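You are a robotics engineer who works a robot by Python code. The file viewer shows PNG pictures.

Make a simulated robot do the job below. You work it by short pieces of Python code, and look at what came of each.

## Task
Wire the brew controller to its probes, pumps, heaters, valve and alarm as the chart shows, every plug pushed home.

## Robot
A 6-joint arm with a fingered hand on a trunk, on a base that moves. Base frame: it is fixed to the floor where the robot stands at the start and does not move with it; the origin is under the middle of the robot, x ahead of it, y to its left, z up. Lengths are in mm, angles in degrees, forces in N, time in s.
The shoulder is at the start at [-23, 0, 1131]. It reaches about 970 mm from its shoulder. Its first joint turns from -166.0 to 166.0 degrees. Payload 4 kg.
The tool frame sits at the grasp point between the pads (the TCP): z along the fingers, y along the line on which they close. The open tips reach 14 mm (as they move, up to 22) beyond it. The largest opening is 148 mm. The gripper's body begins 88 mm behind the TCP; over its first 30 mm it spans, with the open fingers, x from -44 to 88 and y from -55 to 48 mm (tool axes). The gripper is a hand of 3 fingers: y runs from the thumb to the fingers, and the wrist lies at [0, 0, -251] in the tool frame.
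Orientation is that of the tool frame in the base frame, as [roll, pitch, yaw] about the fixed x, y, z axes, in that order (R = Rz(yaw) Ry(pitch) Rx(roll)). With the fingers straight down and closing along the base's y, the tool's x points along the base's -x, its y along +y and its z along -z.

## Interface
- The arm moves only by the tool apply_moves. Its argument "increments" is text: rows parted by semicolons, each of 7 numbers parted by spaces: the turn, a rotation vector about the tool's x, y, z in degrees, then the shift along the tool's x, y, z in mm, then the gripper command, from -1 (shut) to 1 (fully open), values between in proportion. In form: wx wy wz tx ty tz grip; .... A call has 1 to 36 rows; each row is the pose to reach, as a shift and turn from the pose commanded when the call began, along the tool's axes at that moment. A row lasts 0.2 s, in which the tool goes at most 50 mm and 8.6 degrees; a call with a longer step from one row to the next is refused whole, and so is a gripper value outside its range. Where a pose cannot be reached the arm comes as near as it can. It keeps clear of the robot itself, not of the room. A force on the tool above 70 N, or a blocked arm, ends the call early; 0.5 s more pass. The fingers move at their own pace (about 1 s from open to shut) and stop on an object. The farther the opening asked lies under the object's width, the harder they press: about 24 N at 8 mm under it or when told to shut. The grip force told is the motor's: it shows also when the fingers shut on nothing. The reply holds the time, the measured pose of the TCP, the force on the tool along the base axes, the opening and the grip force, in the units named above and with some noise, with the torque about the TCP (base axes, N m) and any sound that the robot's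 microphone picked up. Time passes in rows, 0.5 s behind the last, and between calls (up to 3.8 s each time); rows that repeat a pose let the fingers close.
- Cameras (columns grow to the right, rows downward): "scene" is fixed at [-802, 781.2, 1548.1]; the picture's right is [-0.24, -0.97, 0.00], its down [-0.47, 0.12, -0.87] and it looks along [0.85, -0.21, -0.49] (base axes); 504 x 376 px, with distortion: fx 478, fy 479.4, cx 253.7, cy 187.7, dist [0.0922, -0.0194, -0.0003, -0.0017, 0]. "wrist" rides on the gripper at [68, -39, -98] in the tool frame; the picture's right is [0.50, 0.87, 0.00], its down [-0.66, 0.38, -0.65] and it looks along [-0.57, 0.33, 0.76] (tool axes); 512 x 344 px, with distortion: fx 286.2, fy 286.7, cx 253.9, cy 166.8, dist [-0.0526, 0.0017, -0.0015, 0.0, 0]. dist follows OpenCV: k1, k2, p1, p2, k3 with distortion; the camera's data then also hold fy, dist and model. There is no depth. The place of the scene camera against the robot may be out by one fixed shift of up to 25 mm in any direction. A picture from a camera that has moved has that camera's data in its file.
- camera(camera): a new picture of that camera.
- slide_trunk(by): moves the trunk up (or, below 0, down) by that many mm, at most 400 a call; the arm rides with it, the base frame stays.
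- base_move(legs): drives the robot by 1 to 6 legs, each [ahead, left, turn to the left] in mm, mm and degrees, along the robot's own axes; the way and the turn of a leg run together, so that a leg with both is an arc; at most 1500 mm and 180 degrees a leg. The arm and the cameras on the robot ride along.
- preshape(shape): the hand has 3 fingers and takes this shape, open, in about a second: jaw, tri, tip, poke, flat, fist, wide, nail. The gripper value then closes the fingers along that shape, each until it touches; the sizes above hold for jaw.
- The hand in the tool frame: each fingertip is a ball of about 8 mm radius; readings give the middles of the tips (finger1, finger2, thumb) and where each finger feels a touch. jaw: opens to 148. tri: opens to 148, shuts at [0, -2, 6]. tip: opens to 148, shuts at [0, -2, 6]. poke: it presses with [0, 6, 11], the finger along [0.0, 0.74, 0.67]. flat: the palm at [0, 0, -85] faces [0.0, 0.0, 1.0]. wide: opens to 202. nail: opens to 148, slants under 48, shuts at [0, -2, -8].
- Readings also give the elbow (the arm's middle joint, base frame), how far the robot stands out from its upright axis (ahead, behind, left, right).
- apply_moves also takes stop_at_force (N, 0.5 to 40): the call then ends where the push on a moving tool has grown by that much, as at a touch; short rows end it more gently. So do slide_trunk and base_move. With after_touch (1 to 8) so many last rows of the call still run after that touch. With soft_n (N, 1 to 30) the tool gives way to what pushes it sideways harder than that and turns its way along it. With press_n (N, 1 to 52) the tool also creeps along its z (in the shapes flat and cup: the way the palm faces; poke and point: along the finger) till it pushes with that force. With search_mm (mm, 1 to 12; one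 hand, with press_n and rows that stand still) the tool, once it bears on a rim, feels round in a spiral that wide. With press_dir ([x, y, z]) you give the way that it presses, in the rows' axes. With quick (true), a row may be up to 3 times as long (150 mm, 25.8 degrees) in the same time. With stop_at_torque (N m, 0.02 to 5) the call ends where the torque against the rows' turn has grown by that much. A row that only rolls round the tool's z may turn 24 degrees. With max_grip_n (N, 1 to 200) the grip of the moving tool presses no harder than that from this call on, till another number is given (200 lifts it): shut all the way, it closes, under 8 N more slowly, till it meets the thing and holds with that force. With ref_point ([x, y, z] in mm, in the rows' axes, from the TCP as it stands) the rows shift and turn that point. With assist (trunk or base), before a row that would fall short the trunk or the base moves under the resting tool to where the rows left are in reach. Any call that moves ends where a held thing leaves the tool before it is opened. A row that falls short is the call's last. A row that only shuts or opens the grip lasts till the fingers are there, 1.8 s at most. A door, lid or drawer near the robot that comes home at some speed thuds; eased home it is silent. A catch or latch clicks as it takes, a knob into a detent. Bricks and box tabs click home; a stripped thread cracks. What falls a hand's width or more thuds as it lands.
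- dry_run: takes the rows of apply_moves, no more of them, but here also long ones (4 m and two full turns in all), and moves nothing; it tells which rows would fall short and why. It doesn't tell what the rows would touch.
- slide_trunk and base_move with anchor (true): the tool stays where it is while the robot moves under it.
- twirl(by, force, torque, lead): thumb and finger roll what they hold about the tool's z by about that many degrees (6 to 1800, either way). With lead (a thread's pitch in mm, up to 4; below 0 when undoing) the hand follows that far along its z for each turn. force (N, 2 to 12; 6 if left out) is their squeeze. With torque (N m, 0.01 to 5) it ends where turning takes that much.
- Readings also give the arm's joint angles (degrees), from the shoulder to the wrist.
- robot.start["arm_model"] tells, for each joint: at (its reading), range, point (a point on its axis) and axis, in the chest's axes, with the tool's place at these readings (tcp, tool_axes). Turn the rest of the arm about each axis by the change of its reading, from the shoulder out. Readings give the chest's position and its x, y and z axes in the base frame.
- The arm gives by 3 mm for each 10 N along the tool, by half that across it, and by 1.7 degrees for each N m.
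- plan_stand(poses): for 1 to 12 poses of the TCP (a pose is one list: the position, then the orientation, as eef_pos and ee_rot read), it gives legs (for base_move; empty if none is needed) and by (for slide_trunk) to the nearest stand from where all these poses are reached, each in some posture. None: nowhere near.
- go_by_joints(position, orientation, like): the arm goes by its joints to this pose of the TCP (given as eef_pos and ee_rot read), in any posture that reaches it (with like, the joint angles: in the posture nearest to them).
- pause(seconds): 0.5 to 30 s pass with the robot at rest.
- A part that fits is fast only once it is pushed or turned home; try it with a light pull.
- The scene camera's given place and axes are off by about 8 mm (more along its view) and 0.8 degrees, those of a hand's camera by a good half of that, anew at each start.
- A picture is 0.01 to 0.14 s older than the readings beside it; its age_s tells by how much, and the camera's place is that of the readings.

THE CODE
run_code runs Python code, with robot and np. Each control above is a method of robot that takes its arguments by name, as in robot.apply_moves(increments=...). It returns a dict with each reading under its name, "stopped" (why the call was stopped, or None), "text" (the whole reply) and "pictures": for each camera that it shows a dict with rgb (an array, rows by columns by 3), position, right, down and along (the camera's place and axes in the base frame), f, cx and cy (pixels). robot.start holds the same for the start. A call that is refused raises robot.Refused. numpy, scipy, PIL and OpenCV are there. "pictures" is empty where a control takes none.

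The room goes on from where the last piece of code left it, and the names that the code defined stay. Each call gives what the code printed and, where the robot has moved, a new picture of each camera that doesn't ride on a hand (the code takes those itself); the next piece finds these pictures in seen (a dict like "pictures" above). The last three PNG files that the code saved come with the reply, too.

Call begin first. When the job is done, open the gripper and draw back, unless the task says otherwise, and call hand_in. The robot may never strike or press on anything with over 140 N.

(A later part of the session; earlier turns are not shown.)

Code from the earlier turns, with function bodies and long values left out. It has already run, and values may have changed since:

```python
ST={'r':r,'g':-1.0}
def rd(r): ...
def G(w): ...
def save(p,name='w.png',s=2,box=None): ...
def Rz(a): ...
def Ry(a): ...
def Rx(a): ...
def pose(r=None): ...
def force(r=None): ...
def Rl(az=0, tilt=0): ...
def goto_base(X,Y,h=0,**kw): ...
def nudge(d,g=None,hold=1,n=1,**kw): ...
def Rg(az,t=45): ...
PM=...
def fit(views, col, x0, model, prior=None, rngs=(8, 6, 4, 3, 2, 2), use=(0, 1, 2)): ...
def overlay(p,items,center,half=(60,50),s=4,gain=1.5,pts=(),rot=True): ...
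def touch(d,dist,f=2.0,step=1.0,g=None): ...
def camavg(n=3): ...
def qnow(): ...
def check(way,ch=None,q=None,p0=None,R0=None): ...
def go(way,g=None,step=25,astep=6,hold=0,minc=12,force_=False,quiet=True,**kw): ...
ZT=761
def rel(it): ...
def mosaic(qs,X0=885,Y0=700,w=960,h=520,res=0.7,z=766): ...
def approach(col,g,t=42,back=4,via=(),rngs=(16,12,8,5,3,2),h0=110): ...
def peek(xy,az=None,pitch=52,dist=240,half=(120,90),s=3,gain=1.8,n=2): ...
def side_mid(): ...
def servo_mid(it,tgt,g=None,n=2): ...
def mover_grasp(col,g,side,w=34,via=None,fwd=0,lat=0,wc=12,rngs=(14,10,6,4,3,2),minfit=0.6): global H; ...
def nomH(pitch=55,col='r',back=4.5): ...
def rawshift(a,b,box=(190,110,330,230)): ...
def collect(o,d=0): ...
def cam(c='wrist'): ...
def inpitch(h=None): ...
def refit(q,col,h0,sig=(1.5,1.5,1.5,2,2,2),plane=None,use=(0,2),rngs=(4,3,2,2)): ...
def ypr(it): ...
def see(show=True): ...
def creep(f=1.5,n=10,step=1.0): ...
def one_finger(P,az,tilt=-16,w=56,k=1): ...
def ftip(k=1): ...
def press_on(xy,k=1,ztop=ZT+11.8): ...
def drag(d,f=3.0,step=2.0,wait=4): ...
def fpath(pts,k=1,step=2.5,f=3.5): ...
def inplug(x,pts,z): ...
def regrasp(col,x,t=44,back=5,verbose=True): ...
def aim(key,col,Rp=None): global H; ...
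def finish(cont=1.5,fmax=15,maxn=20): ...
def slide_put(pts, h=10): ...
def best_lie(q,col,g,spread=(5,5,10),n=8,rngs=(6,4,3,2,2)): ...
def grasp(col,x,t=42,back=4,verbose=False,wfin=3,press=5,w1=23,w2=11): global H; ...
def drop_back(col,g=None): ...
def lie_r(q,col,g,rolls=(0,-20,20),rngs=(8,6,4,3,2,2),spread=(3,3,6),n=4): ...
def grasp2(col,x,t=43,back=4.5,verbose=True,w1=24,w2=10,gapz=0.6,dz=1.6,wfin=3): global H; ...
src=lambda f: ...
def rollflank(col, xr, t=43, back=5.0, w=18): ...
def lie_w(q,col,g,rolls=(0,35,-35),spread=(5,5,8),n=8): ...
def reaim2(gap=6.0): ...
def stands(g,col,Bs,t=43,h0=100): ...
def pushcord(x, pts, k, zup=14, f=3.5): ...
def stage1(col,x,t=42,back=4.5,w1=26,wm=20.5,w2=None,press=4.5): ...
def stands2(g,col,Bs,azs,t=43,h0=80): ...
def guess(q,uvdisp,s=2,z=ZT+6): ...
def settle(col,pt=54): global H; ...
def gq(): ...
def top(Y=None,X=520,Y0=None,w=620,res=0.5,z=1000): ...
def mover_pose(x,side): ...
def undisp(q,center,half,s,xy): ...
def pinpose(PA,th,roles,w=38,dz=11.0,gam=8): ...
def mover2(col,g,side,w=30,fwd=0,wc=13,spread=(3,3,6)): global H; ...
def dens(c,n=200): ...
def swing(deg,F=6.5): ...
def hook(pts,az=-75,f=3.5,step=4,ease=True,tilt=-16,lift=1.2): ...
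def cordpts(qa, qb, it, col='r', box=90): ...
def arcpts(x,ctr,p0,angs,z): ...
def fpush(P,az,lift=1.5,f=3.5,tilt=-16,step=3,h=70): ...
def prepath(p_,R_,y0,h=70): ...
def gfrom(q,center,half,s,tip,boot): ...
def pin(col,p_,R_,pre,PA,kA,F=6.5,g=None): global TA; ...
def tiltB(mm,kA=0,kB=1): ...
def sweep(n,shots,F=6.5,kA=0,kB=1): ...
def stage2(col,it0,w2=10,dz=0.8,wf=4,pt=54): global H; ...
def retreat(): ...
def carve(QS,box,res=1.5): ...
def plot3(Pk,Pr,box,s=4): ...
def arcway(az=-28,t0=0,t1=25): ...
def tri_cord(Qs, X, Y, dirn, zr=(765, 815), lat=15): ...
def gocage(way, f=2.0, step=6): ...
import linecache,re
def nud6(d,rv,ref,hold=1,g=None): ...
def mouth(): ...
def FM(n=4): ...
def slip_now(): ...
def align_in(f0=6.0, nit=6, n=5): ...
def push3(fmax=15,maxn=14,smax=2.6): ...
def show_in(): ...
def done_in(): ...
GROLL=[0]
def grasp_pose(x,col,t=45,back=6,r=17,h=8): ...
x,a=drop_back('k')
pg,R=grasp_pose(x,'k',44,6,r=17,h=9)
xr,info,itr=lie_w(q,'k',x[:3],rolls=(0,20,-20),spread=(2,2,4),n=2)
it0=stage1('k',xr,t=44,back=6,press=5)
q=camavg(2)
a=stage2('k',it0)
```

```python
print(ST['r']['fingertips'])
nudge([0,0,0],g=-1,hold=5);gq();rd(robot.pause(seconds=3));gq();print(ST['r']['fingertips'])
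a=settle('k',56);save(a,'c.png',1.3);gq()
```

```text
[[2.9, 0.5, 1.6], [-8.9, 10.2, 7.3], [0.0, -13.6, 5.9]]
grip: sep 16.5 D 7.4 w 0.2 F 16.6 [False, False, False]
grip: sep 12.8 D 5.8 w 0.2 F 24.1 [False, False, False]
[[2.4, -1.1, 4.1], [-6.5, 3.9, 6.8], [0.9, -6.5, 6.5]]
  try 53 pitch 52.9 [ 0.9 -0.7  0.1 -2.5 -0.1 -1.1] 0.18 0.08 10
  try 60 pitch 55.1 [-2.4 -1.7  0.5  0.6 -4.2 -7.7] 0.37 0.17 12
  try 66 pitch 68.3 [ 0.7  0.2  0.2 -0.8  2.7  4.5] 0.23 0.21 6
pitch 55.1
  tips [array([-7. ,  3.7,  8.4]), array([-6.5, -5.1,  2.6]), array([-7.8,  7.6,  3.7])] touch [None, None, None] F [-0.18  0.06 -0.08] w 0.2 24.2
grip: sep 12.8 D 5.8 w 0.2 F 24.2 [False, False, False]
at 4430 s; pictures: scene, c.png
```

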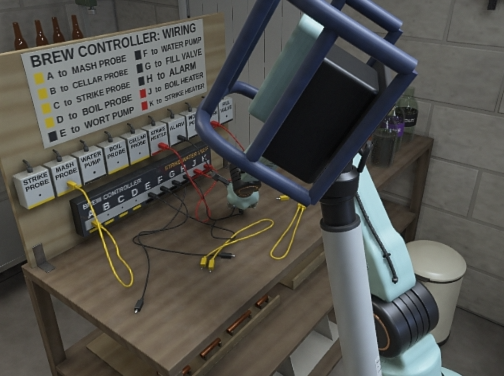

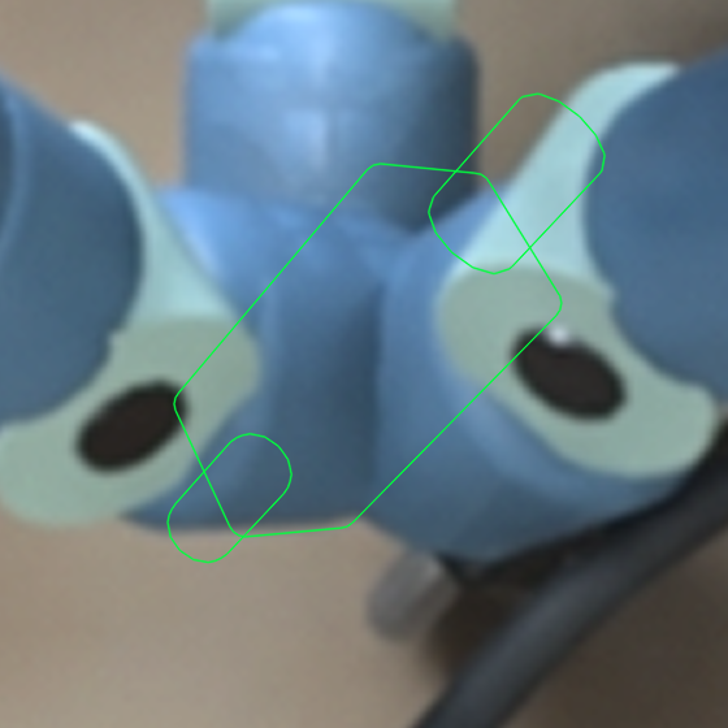

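```python
nudge([0,0,25],n=3,g=G(60),hold=4)
q=camavg(3);x,info,it=best_lie(q,'k',(650,143,-45),n=12);print(x,info['inl'])
save(overlay(q,[it],it[1],(130,110),4,gain=1.7),'c.png',1)
```

```text
[647.97 141.72 -43.36] 0.53
at 4431 s; pictures: scene, c.png
```

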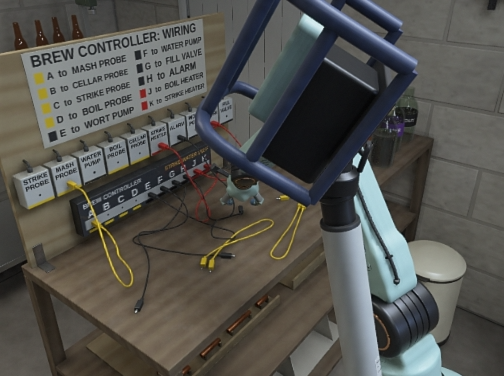

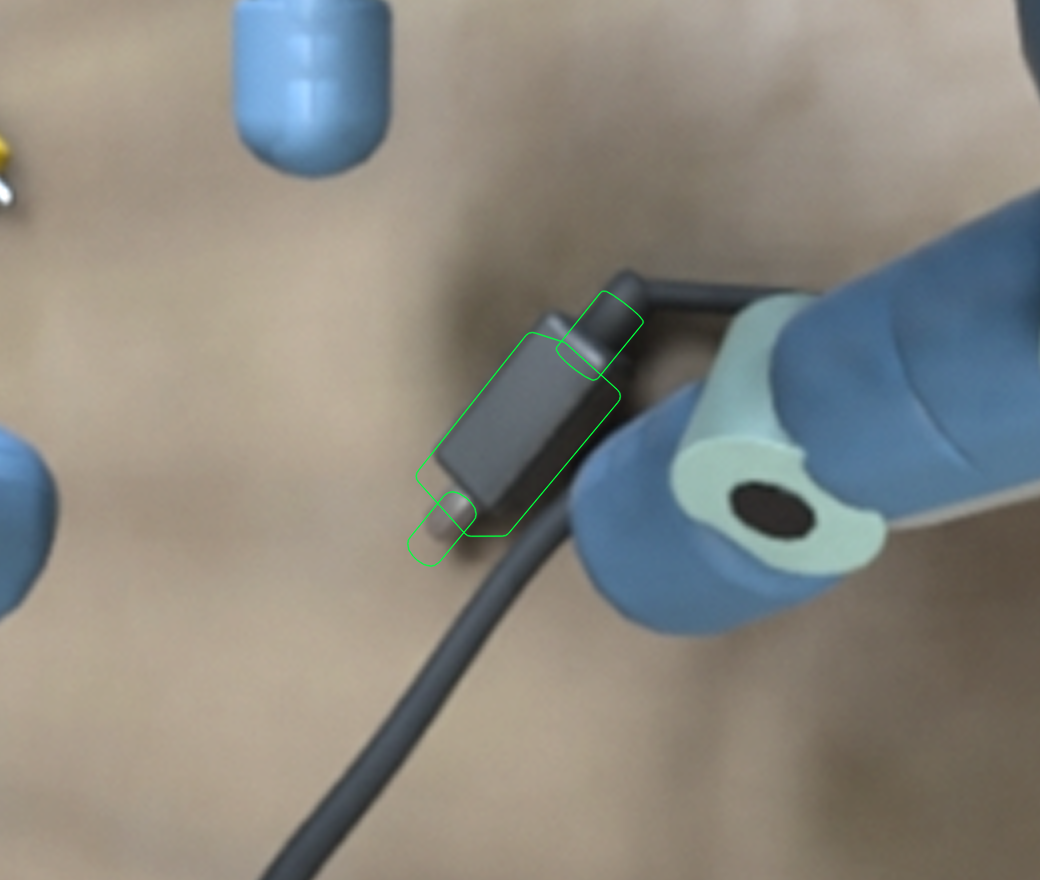

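```python
def lie_p(q,col,g,pitches=(0,12,25),spread=(3,3,5),n=4):
    m=PM[col];V=np.array([[a*m['L']/2,b*m['W']/2,c*m['H']/2] for a in(-1,1) for b in(-1,1) for c in(-1,1)]+[[m['L']/2+m['pl'],0,-2.2]])
    def md(x,i):
        R=Rz(x[2])@Ry(x[4])@Rx(x[3]);return m,np.array([x[0],x[1],ZT-(V@R.T)[:,2].min()]),R
    best=None;rs=np.random.RandomState(0)
    for p_ in pitches:
        for k in range(n):
            x0=np.r_[np.array(g[:3])+rs.randn(3)*np.array(spread)*(k>0),0,p_]
            try: x,info=fit([q],col,x0,md,prior=lambda x:np.r_[0.02*x[3],0.02*x[4]],rngs=(10,8,5,3,2,2))
            except Exception as e: continue
            sc=info['inl']*min(1,info['n']/40)-0.3*info['mad']
            if best is None or sc>best[0]: best=(sc,x,info)
    sc,x,info=best;print('lie_p',x.round(1),info['inl'],info['mad'],info['n']);return x,info,md(x,0)
x,info,it=lie_p(q,'k',(647,143,-43))
save(overlay(q,[it],it[1],(70,60),6,gain=1.7),'c.png',1)
```

```text
lie_p [645.2 144.6 -42.6  -0.7  -2. ] 0.74 0.06 62
at 4431 s; pictures: c.png
```

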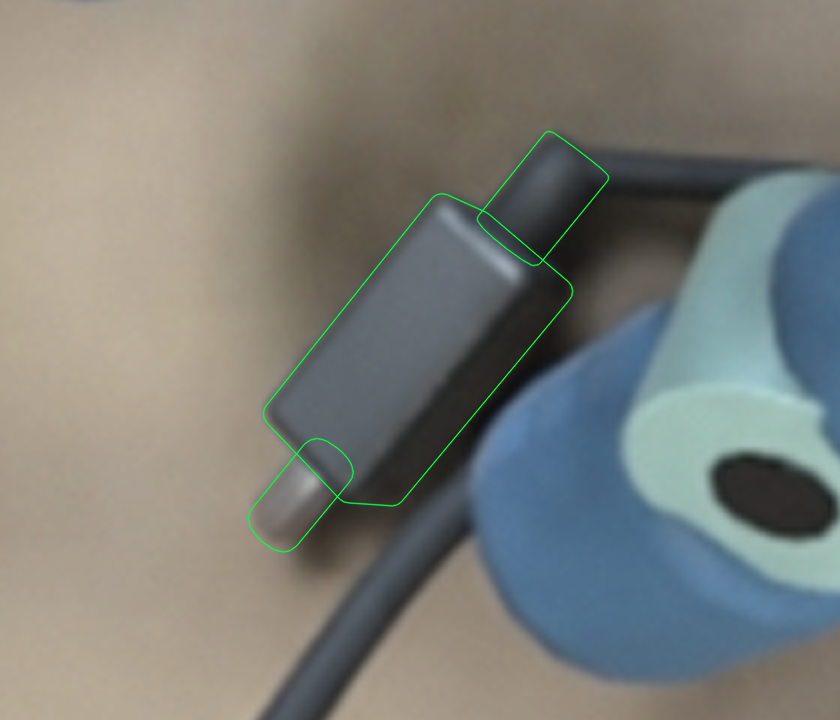

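```python
xk=x[:3].copy();p,R=pose()
go([(p+[-20,20,60],R),((590,165,900),Rl(-20,-8))],g=1,step=25,astep=8,hold=4);q1=camavg(3)
save(mosaic([q1],X0=740,Y0=340,w=300,h=230,res=0.25),'o.png',1)
```

```text
at 4437 s; pictures: scene, o.png
```

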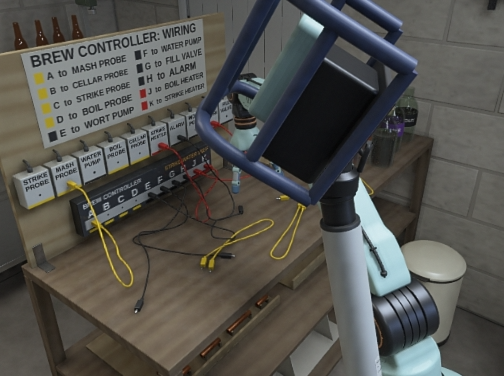

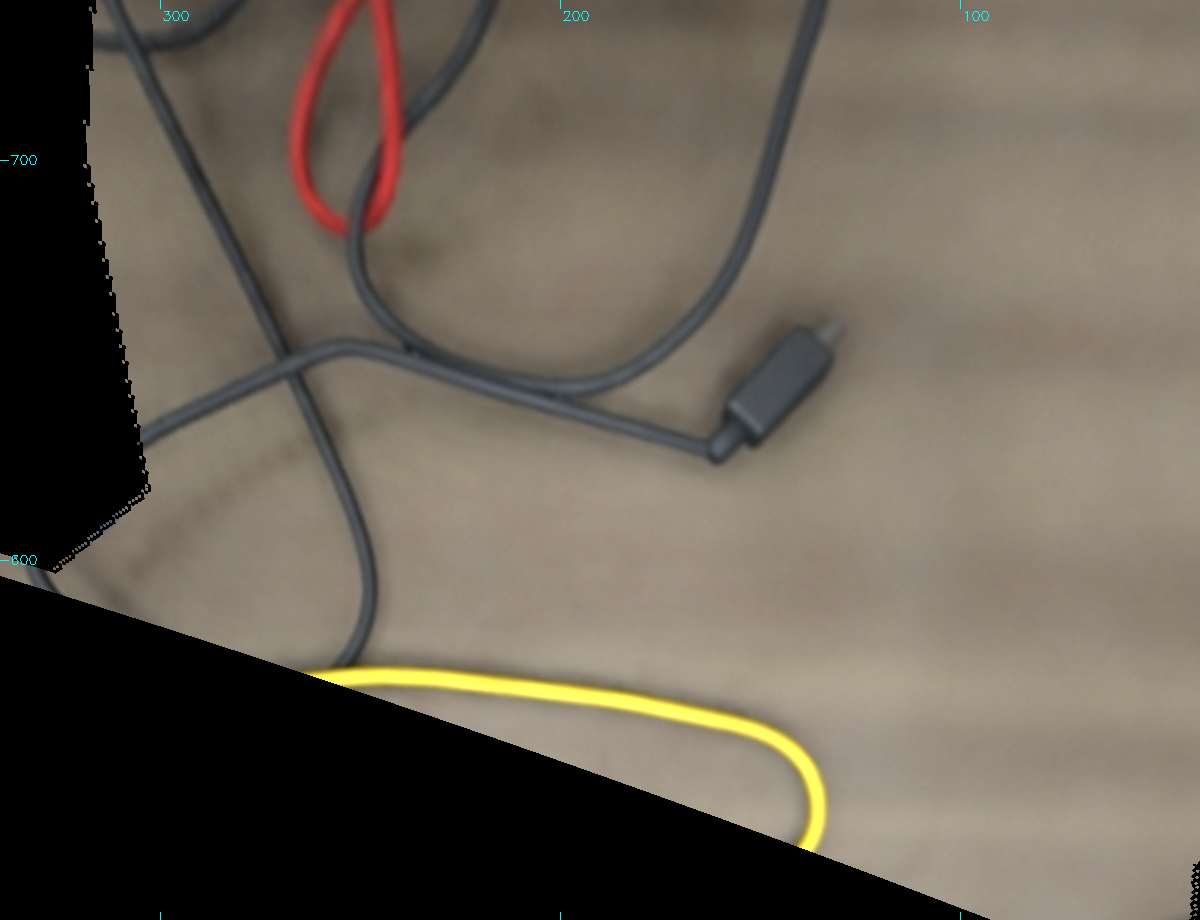

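```python
def stageA(col,x,t=42,back=5,w1=22.5,press=2.5):
    m=PM[col];dw=(m['W']-12.3)*1.155
    it0=(m,np.array([x[0],x[1],ZT+m['H']/2]),Rz(x[2]))
    pg,R=grasp_pose(x,col,t,back,r=17+dw/2,h=9)
    go([(pg+[0,0,14],R)],g=G(w1+dw),step=6,astep=3,hold=4,stop_at_force=3)
    q=camavg(2);xr,info,itr=lie_w(q,col,x[:3],rolls=(0,),spread=(1,1,2),n=2)
    if info['inl']>0.85:
        x=xr;pg,R=grasp_pose(x,col,t,back,r=17+dw/2,h=9);it0=(m,np.array([x[0],x[1],ZT+m['H']/2]),Rz(x[2]))
    e=pg-q['tcp'];e[2]=0
    if np.linalg.norm(e)>0.7: nudge(e,hold=2)
    touch([0,0,-1],18,1.5);rel(it0)
    if side_mid()[2]>ZT+11.5: raise RuntimeError('tips did not reach the bench')
    for i in range(5):
        f=force()[2]
        if f>press-0.7: break
        nudge([0,0,-min(1.2,max(0.5,(press-f)/3))],hold=2)
    rel(it0);return it0
GROLL[0]=1
x,a=approach('k',(644.5,145,-43.5),t=42,back=5,via=[],h0=80)
it0=stageA('k',x)
a=stage2('k',it0,dz=1.5);save(a,'c.png',1.3)
```

```text
far [645.28 145.88 -43.99] 0.9 0.1
near [645.87 145.1  -43.94] 0.86 0.08
lie [645.  144.4 -43.9  -3.8] 1.0 0.08 41
  tips [array([11.7,  0. , 24.6]), array([ -9.8, -15. ,   4.8]), array([-9.5, 16.9,  3.7])] touch [None, None, None] F [-0.63  0.49  1.8 ] w 22.5 0.1
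  tips [array([12.1,  1.9, 23.2]), array([ -9.3, -13.2,   3.4]), array([-9.3, 19.7,  3.1])] touch [None, None, array([-6.8, 17.8, -6.7])] F [0.44 1.46 2.13] w 23.4 0.1
  tips [array([-3.4,  2.5, 15.2]), array([ -5.8, -11.4,   5.7]), array([-7.2, 12.2,  4.2])] touch [array([ 0.7, -0.6,  6.9]), array([-5.7, -6.3,  5.3]), array([-6.3,  7.4,  5.4])] F [0.61 0.55 2.44] w 10.2 4.1
grip: sep 23.7 D 10.9 w 10.2 F 4.1 [True, True, True]
  tips [array([-0.6,  2.2, 15.8]), array([ -4.1, -11.6,   6.7]), array([-7.2, 11.6,  5.6])] touch [array([ 1.4, -1.4,  6.7]), array([-4.9, -5.7,  5.7]), array([-5.7,  6.6,  5.3])] F [0.79 0.37 2.08] w 8.0 3.7
grip: sep 23.4 D 11.2 w 8.0 F 3.7 [True, True, True]
grip: sep 24.2 D 14.8 w 7.5 F 1.5 [False, True, True]
grip: sep 25.3 D 13.6 w 4.2 F 1.8 [False, True, True]
WEAK
  try 51 pitch 55.6 [ 2.2  1.  -1.1  0.6  4.6  0.3] 0.61 0.26 25
  try 58 pitch 56.9 [ 3.2  0.7 -0.1  2.2 -1.1 -0.6] 0.67 0.38 24
  try 64 pitch 57.9 [ 3.6  0.7  0.8 -7.3 -6.1 -0.4] 0.65 0.27 23
pitch 57.9
  tips [array([-6. , -0.3, 18.3]), array([-11. , -13.3,   2.6]), array([-13. ,  11.7,   5.4])] touch [None, array([-11.8,  -7. ,   4.1]), array([-12.9,   5.8,   4.2])] F [ 0.08  0.   -0.26] w 4.2 0.7
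at 4459 s; pictures: scene, c.png
```

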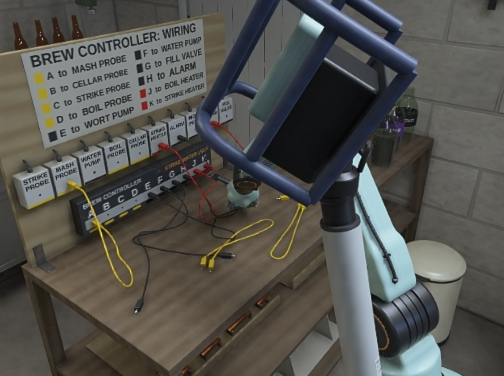

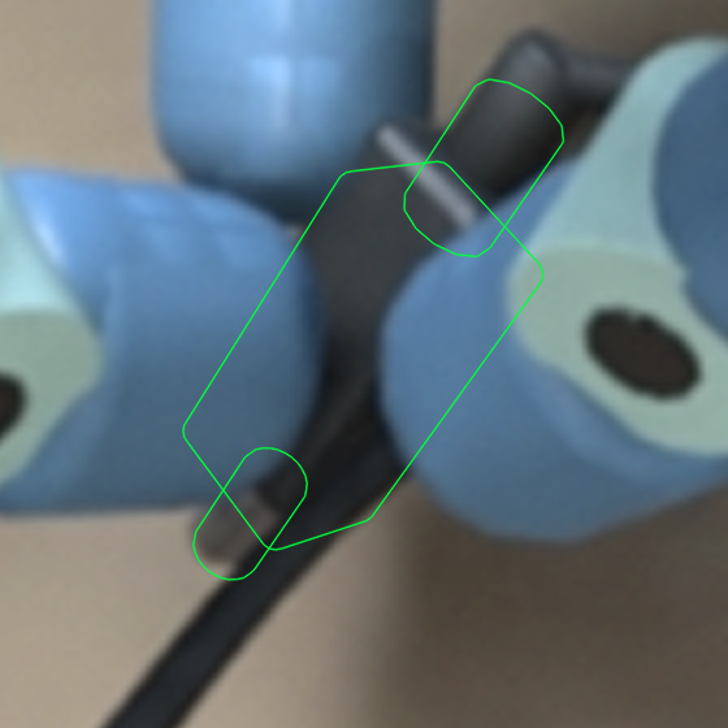

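```python
q=camavg(2);a0=overlay(q,[],q['tcp'],(110,100),3,gain=1.7)
nudge([-8,-14,-4],n=5,hold=2,stop_at_force=2);gq()
q=camavg(2);a1=overlay(q,[],q['tcp'],(110,100),3,gain=1.7)
save(np.hstack([a0,a1]),'c.png',1.1)
```

```text
grip: sep 24.5 D 15.1 w 1.5 F 1.1 [False, True, True]
at 4461 s; pictures: scene, c.png
```

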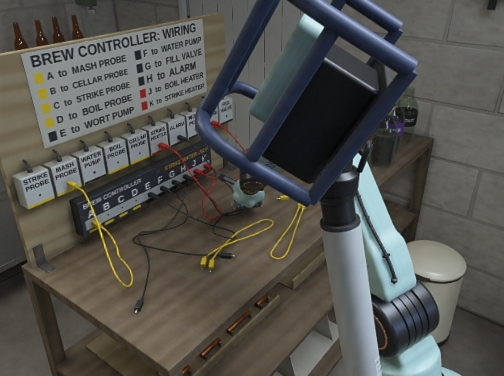

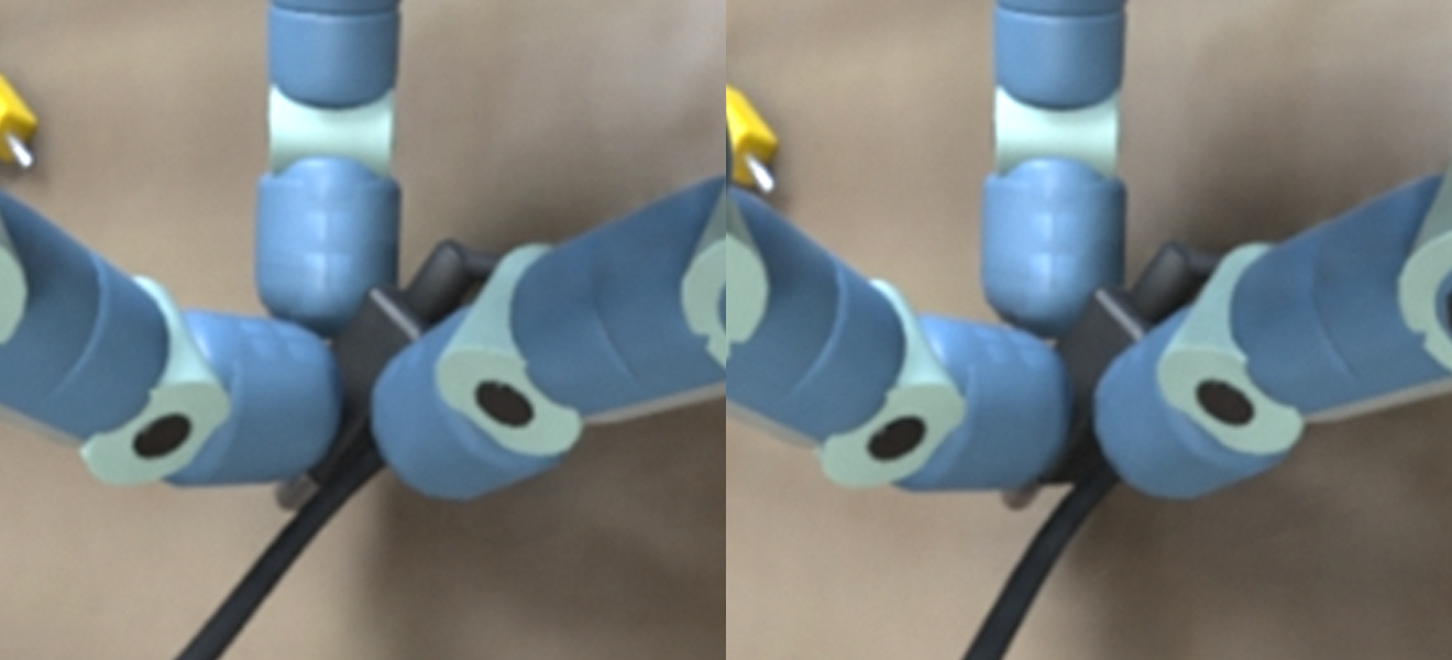

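```python
nudge([6,10,0],n=4,hold=1,stop_at_force=2);touch([0,0,-1],20,1.2)
nudge([0,0,1],g=G(30),hold=4);nudge([0,0,25],n=5,g=G(34),hold=2)
q=camavg(2);a0=overlay(q,[],q['tcp'],(110,100),3,gain=1.7);save(a0,'c.png',1.2)
p,R=pose()
go([(p+[-20,20,60],R),((590,165,900),Rl(-20,-8))],g=1,step=25,astep=8,hold=4);q1=camavg(3)
save(mosaic([q1],X0=740,Y0=340,w=300,h=230,res=0.25),'o.png',1)
```

```text
at 4474 s; pictures: scene, c.png, o.png
```

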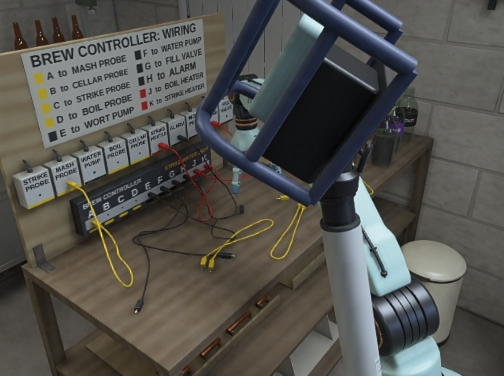

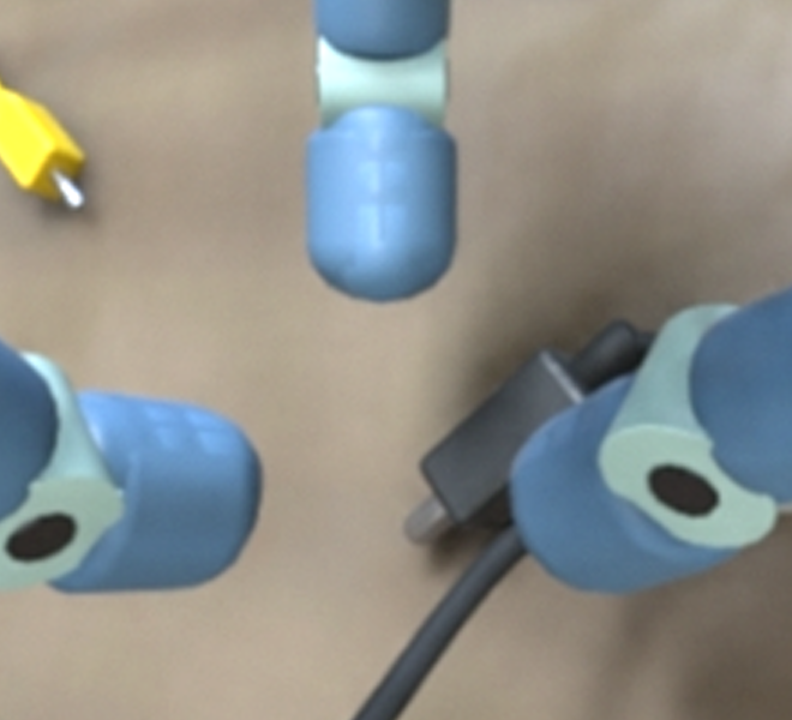

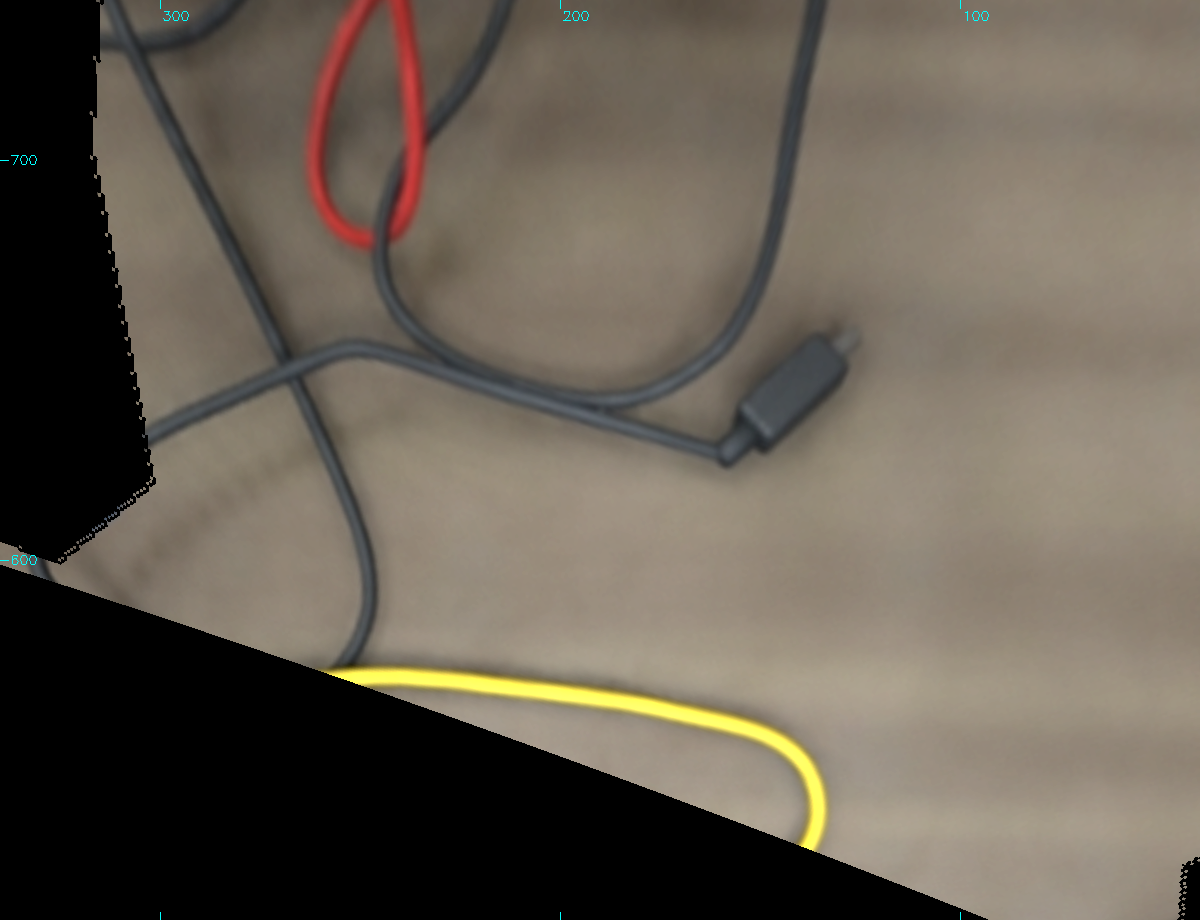

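```python
cR=np.array([632,151.]);P=[np.r_[cR+34*np.array([np.cos(a),np.sin(a)]),769] for a in np.radians([-19,-35,-50,-65,-78])]
print(P)
fpush(P,az=-10,lift=1.8,step=2.5)
nudge([4,2,3],n=2,hold=0);nudge([0,0,50],n=4,hold=0)
go([((590,150,900),Rl(-20,-8))],g=1,step=25,astep=8,hold=5);q1=camavg(3)
save(mosaic([q1],X0=740,Y0=340,w=300,h=230,res=0.25),'o.png',1)
```

```text
[array([664.15, 139.93, 769.  ]), array([659.85, 131.5 , 769.  ]), array([653.85, 124.95, 769.  ]), array([646.37, 120.19, 769.  ]), array([639.07, 117.74, 769.  ])]
Traceback (most recent call last):
  File "code456", line 3, in <module>
    fpush(P,az=-10,lift=1.8,step=2.5)
    ~~~~~^^^^^^^^^^^^^^^^^^^^^^^^^^^^
  File "code344", line 7, in fpush
    go([(p1+[0,0,h],R1),(p1+[0,0,14],R1)],g=G(56),step=20,astep=8,hold=2,stop_at_force=3)
    ~~^^^^^^^^^^^^^^^^^^^^^^^^^^^^^^^^^^^^^^^^^^^^^^^^^^^^^^^^^^^^^^^^^^^^^^^^^^^^^^^^^^^
  File "code66", line 31, in go
    if (bad or not t.startswith('every row')) and not force_: raise RuntimeError(str((w,t)))
                                                              ^^^^^^^^^^^^^^^^^^^^^^^^^^^^^^
RuntimeError: ({'air': 495, 'amber': 618, 'stout': 731, 'pale': 505, 'wheat': 408, 'panel': 86, 'table': 42, 'lim': -8, 'j6': 96, 'err': np.float64(5.8), 'q': array([ 25.,  68.,  -7.,   2., 122., -74.])}, 'would fall short: row 1 (row 1: joint 5 at its end (1 is at the shoulder); short by 6.0 mm and 1.0 degrees; another posture of the arm reaches the last pose; with assist the robot looks for a place from which the rows are in reach)')
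at 4474 s; pictures: scene
```

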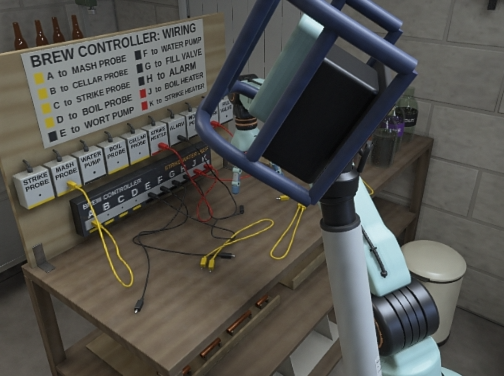

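```python
go([((560,200,930),Rl(-10,0))],step=25)
goto_base(100,270)
q,a=peek((642,141),az=-10,pitch=55,dist=210,n=3)
x,info,it=lie_w(q,'k',(642,141,-48),rolls=(0,),spread=(3,3,4),n=5)
cR=x[:2]-Rz(x[2])[:2,0]*13.6;P=[np.r_[cR+34*np.array([np.cos(a),np.sin(a)]),769] for a in np.radians(x[2]+np.array([27,13,-2,-17,-30]))]
print(P)
fpush(P,az=-10,lift=1.8,step=2.5)
nudge([4,2,3],n=2,hold=0);nudge([0,0,50],n=4,hold=0)
go([((590,150,900),Rl(-20,-8))],g=1,step=25,astep=8,hold=5);q1=camavg(3)
save(mosaic([q1],X0=740,Y0=340,w=300,h=230,res=0.25),'o.png',1)
```

```text
base [102.51 271.84  -0.05]
lie [641.3 143.1 -47.    4.2] 1.0 0.07 46
[array([663.97, 141.43, 769.  ]), array([660.22, 134.05, 769.  ]), array([654.34, 127.4 , 769.  ]), array([646.94, 122.49, 769.  ]), array([639.68, 119.92, 769.  ])]
z 8.572526468722572 [ 0.02 -0.15 -0.11]
None [641.34 119.13 770.86] [ 0.51 -0.65 -0.4 ]
at 4500 s; pictures: scene, o.png
```

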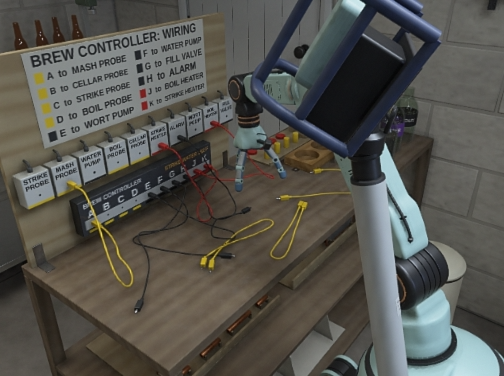

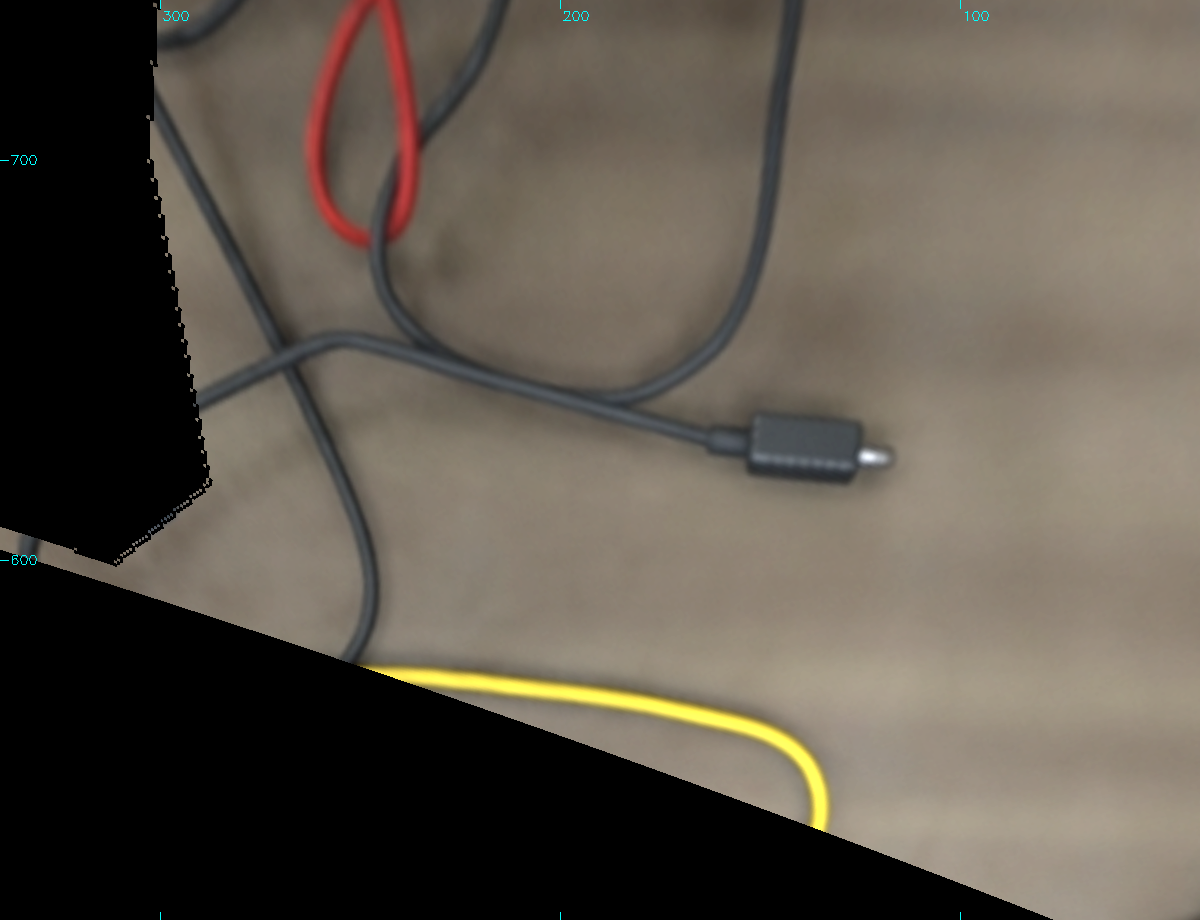

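```python
P=[np.array([646,141.5,769]),np.array([636,143,769]),np.array([614,144,769])]
fpush(P,az=-10,lift=1.8,step=2.5)
nudge([4,0,3],n=2,hold=0);nudge([0,0,50],n=4,hold=0)
go([((570,150,900),Rl(-20,-8))],g=1,step=25,astep=8,hold=5);q1=camavg(3)
save(mosaic([q1],X0=740,Y0=340,w=300,h=230,res=0.25),'o.png',1)
```

```text
z 9.400735506965361 [ 0.26  0.14 -0.06]
None [614.14 144.56 771.47] [ 0.46 -1.37  0.2 ]
at 4517 s; pictures: scene, o.png
```

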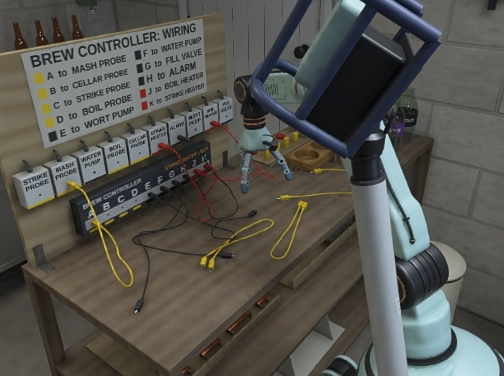

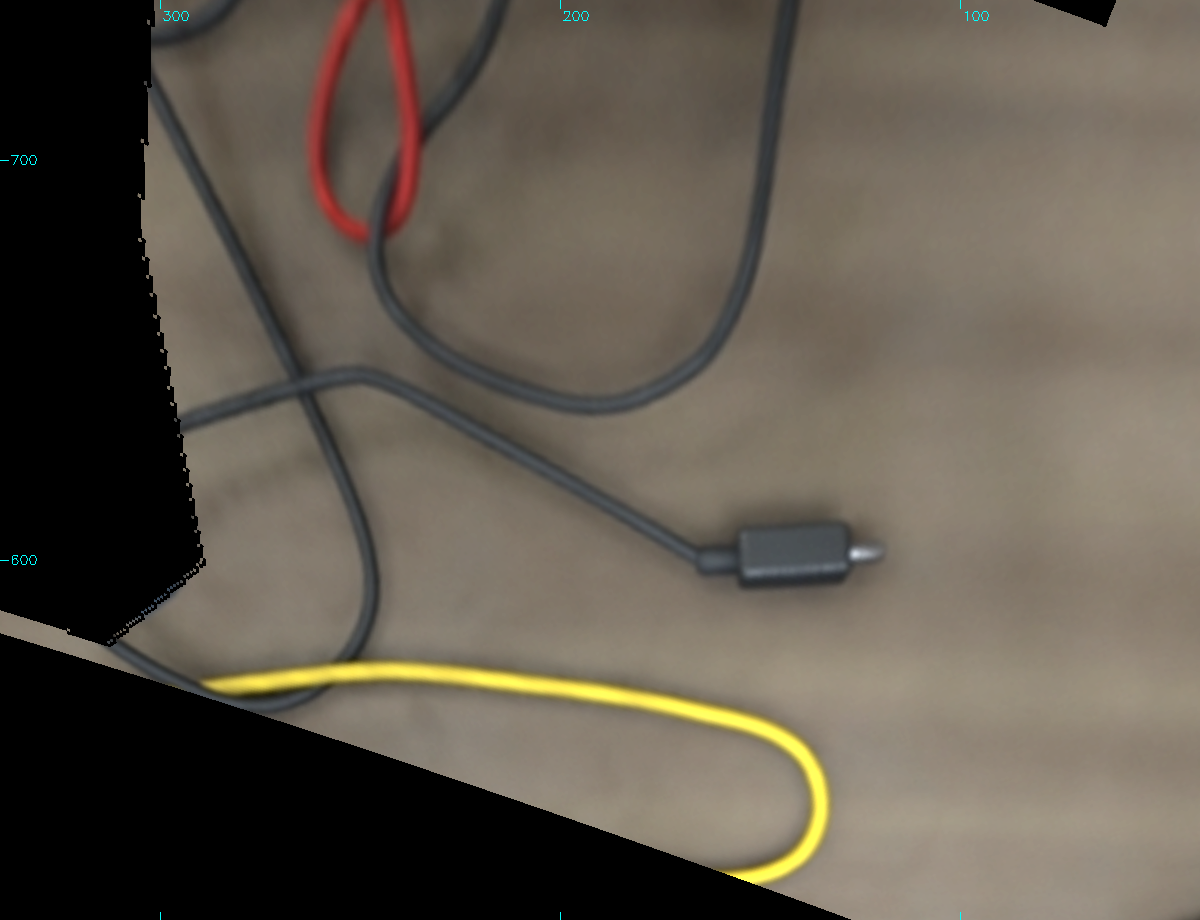

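```python
hook([(630,160),(655,175),(675,182)],az=-10,f=3.5,step=4,lift=2.0)
hook([(578,165),(550,168),(528,170)],az=-10,f=3.5,step=4,lift=2.0)
go([((570,150,900),Rl(-20,-8))],g=1,step=25,astep=8,hold=5);q1=camavg(3)
save(mosaic([q1],X0=740,Y0=340,w=300,h=260,res=0.3),'o.png',1)
x,info,it=lie_w(q1,'k',(600,142,-87),rolls=(0,),spread=(3,3,4),n=5)
GROLL[0]=0
stands(x,'k',[(100,350),(100,450),(70,450),(100,520),(70,520)],t=42)
```

```text
z 9.033011878363254 [ 0.13 -0.08  0.16]
None [674.75 179.93 771.4 ] [ 0.32 -0.24 -0.2 ]
z 8.246969655308135 [ 0.07 -0.04  0.13]
None [527.61 170.71 770.8 ] [-1.1   0.21  0.  ]
lie [600.  141.7 -86.4   1.9] 1.0 0.01 39
(100, 350) {'panel': 160, 'table': 12, 'lim': -5, 'j6': 54, 'err': np.float64(0.0), 'q': array([  4.,  19., 101., -53.,  54., 178.])}
(100, 450) {'panel': 160, 'table': 12, 'lim': 3, 'j6': 46, 'err': np.float64(0.3), 'q': array([ 16.,  21.,  97., -53.,  47., 169.])}
(70, 450) {'panel': 160, 'table': 12, 'lim': 6, 'j6': 49, 'err': np.float64(0.0), 'q': array([ 15.,  25.,  90., -51.,  50., 166.])}
(100, 520) {'panel': 160, 'table': 12, 'lim': 11, 'j6': 42, 'err': np.float64(0.3), 'q': array([ 23.,  25.,  92., -51.,  43., 161.])}
(70, 520) {'panel': 160, 'table': 12, 'lim': 13, 'j6': 45, 'err': np.float64(0.3), 'q': array([ 22.,  28.,  85., -48.,  46., 158.])}
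at 4553 s; pictures: scene, o.png
```

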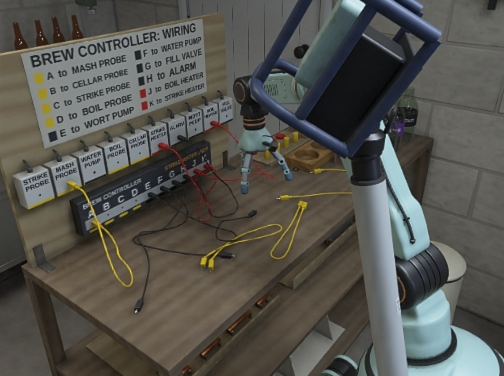

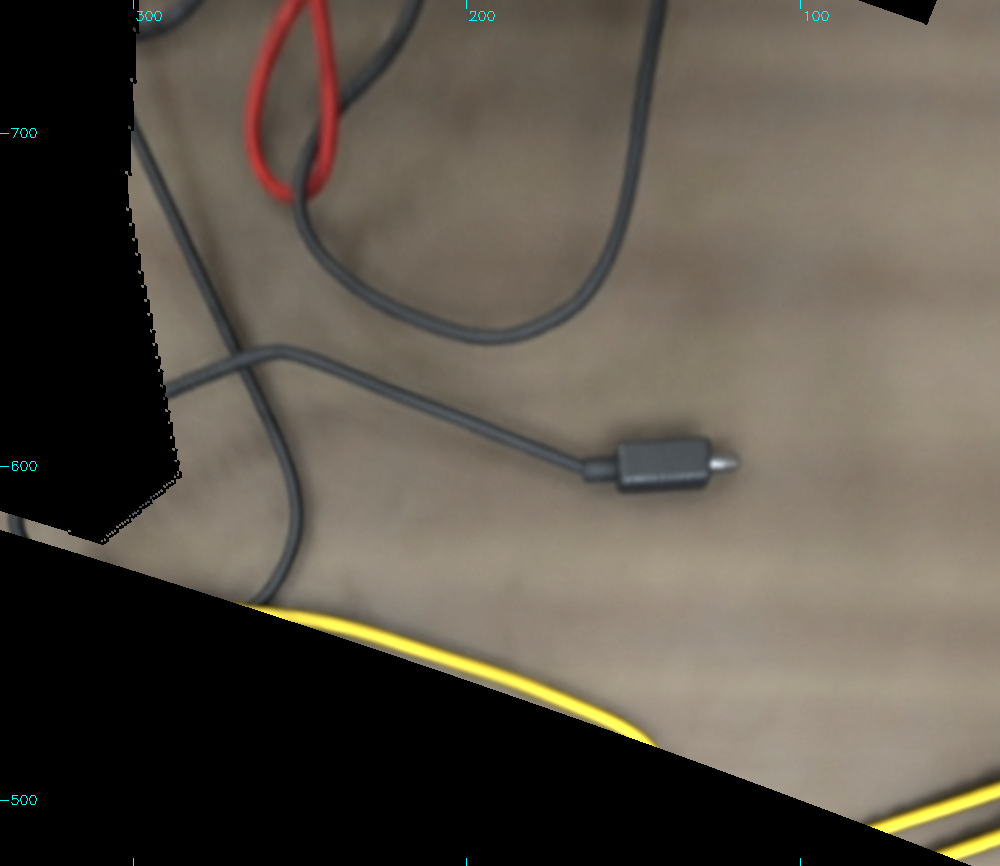

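```python
xk=x.copy()
go([((560,260,960),Rl(0,0))],g=1,step=30)
goto_base(85,520)
x,a=approach('k',xk[:3],t=42,back=5,via=[((560,330,960),Rg(-40,25))],h0=80)
q=camavg(3);xr,info,itr=lie_w(q,'k',x,rolls=(0,30,-30),spread=(1,1,2),n=2);save(a,'c.png',1.3)
```

```text
base [ 85.16 516.89   0.45]
Traceback (most recent call last):
  File "code460", line 4, in <module>
    x,a=approach('k',xk[:3],t=42,back=5,via=[((560,330,960),Rg(-40,25))],h0=80)
        ~~~~~~~~^^^^^^^^^^^^^^^^^^^^^^^^^^^^^^^^^^^^^^^^^^^^^^^^^^^^^^^^^^^^^^^
  File "code128", line 5, in approach
    go(list(via)+[(pg+[0,0,h0],R),(pg+[0,0,50],R)],g=G(70),step=35,astep=8,hold=3)
    ~~^^^^^^^^^^^^^^^^^^^^^^^^^^^^^^^^^^^^^^^^^^^^^^^^^^^^^^^^^^^^^^^^^^^^^^^^^^^^
  File "code66", line 31, in go
    if (bad or not t.startswith('every row')) and not force_: raise RuntimeError(str((w,t)))
                                                              ^^^^^^^^^^^^^^^^^^^^^^^^^^^^^^
RuntimeError: ({'air': 525, 'amber': 653, 'stout': 767, 'pale': 547, 'wheat': 443, 'panel': 160, 'table': 62, 'lim': 19, 'j6': 44, 'err': np.float64(0.3), 'q': array([ 23.,  22.,  86., -45.,  48., 153.])}, 'would fall short: row 4, 5 (row 4: joint 6 at its end (1 is at the shoulder); short by 35.0 mm and 51.0 degrees; another posture of the arm reaches the last pose; with assist the robot looks for a place from which the rows are in reach)')
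at 4557 s; pictures: scene
```

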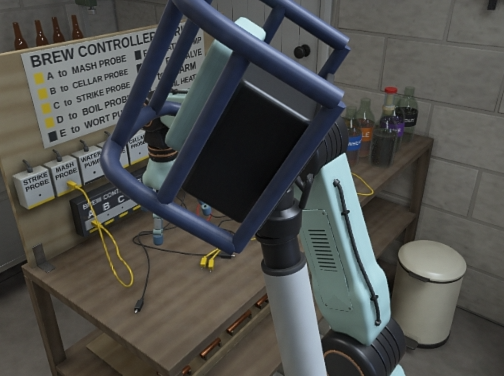

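```python
print(qnow())
for v in [((560,380,960),Rg(-40,25)),((560,380,960),Rg(-60,25)),((540,330,930),Rg(-70,30))]: print(check([v]))
go([((560,380,960),Rg(-60,25))],g=1,step=35,astep=8);print(qnow())
x,a=approach('k',xk[:3],t=42,back=5,h0=80)
q=camavg(3);xr,info,itr=lie_w(q,'k',x,rolls=(0,30,-30),spread=(1,1,2),n=2);save(a,'c.png',1.3)
```

```text
[  1.7   0.7  85.8   0.5  79.6 -61.7]
{'air': 725, 'amber': 862, 'stout': 973, 'pale': 761, 'wheat': 658, 'panel': 227, 'table': 200, 'lim': 36, 'j6': 50, 'err': np.float64(0.3), 'q': array([ 12.,  -8., 101., -11.,  52.,  94.])}
{'air': 730, 'amber': 867, 'stout': 979, 'pale': 766, 'wheat': 662, 'panel': 209, 'table': 200, 'lim': 37, 'j6': 53, 'err': np.float64(0.3), 'q': array([  8.,  -4.,  96., -21.,  60., 121.])}
{'air': 683, 'amber': 819, 'stout': 930, 'pale': 719, 'wheat': 615, 'panel': 205, 'table': 168, 'lim': -54, 'j6': 54, 'err': np.float64(0.0), 'q': array([  11.,   -4.,  102.,  -28.,   55., -227.])}
[  7.8  -3.9  96.1 -20.6  60.3 120.9]
far [601.84 141.23 -86.41] 0.85 0.03
near [601.26 140.64 -85.9 ] 0.88 0.08
lie [602.  140.7 -86.7  36.7] 0.87 0.06 63
at 4567 s; pictures: scene, c.png
```

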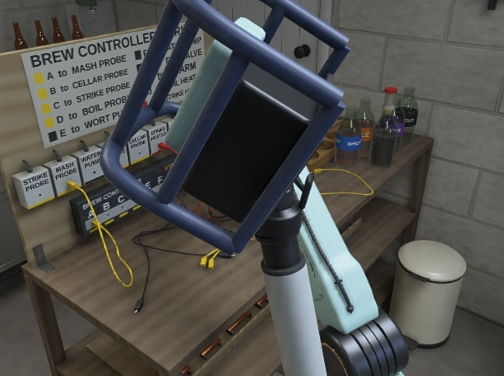

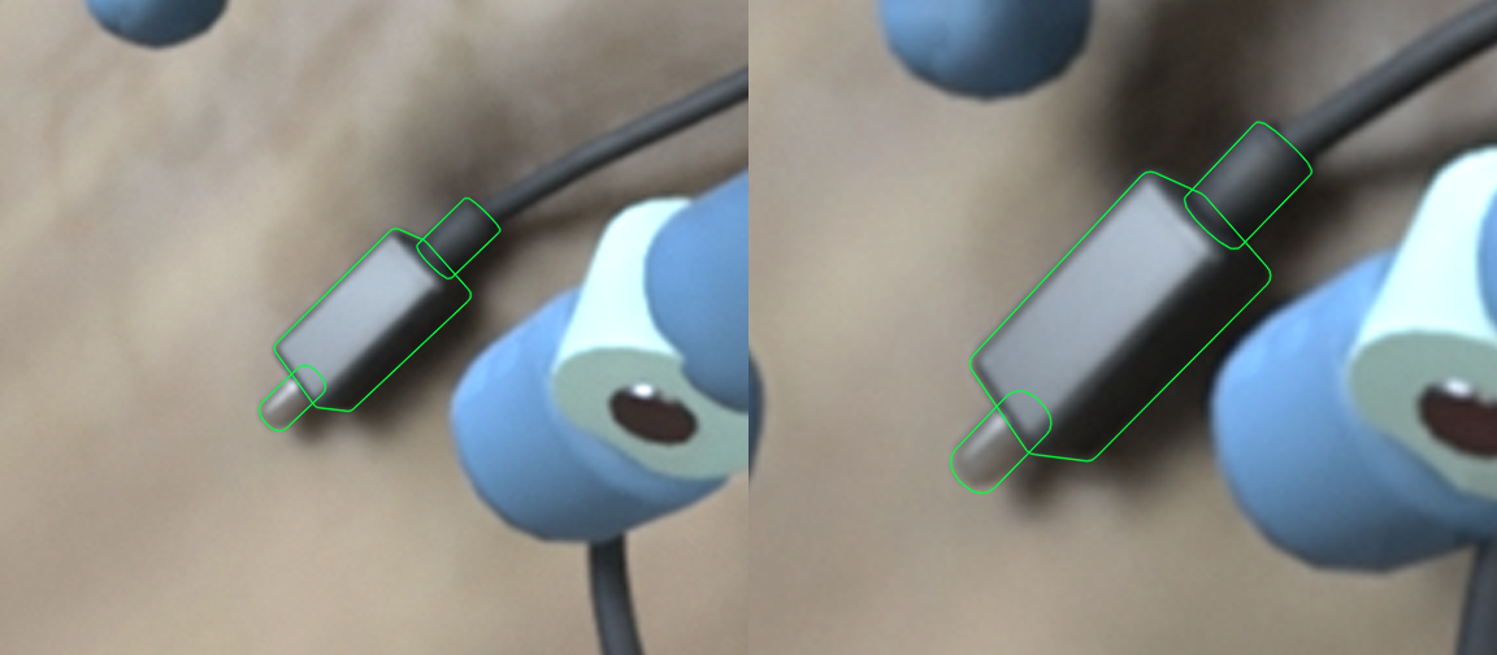

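```python
it0=stage1('k',x,back=5.5)
q=camavg(2);a0=overlay(q,[it0],it0[1],(56,56),5,gain=1.4)
a=stage2('k',it0);save(np.hstack([a0,a]),'c.png',1.2)
```

```text
tips [array([14.8,  0.2, 24.2]), array([ -8.1, -16.6,   2.9]), array([-8.4, 17.8,  3.3])] touch [None, None, array([-5.6, 17.2, -6.7])] F [-0.66  0.13  0.9 ] w 26.5 0.0
  tips [array([10.3,  0.9, 17.4]), array([ -5.3, -13.4,   4.2]), array([-4.9, 14. ,  2.4])] touch [None, array([-4.7, -5.4,  3.8]), array([-3.7, 11. , -3.1])] F [ 1.29 -0.94  4.13] w 15.0 0.2
  tips [array([-1.5,  0.5, 13.7]), array([ -4. , -12. ,   5.4]), array([-6.5, 12. ,  4.3])] touch [array([1.8, 1.7, 5.6]), array([-3.4, -6.6,  6.7]), array([-5.5,  6.3,  4.6])] F [0.01 0.22 3.29] w 12.6 7.1
grip: sep 24.2 D 9.6 w 12.6 F 7.1 [True, True, True]
  tips [array([-4.2,  0.2, 12.4]), array([ -5.7, -12.3,   6.4]), array([-6.6, 10.1,  3.6])] touch [array([-0.9,  0.5,  4.2]), array([-4.8, -8.2,  4.6]), array([-6.7,  5.2,  3.7])] F [0.17 0.71 4.39] w 10.2 11.1
grip: sep 22.7 D 7.8 w 10.2 F 11.1 [True, True, True]
grip: sep 25.0 D 8.2 w 8.3 F 4.5 [True, True, True]
grip: sep 20.1 D 7.0 w 8.2 F 13.6 [False, True, True]
WEAK
  try 51 pitch 54.9 [-1.2  1.  -1.8  8.4  5.   6.7] 0.49 0.29 21
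  try 58 pitch 57.2 [ 0.2  0.8 -1.3  4.8 -0.2  5.4] 0.48 0.35 20
  try 64 pitch 59.9 [-0.1  2.1 -2.2  5.8 -1.9 10.3] 0.78 0.16 30
pitch 59.9
  tips [array([-10.7,   2. ,  12.2]), array([ -9.8, -10. ,   8.3]), array([-8.5,  9.4,  3.3])] touch [None, array([-6.7, -7.3,  5.7]), array([-7.9,  4.5,  5. ])] F [ 0.26 -0.22  0.01] w 8.2 12.7
at 4585 s; pictures: scene, c.png
```

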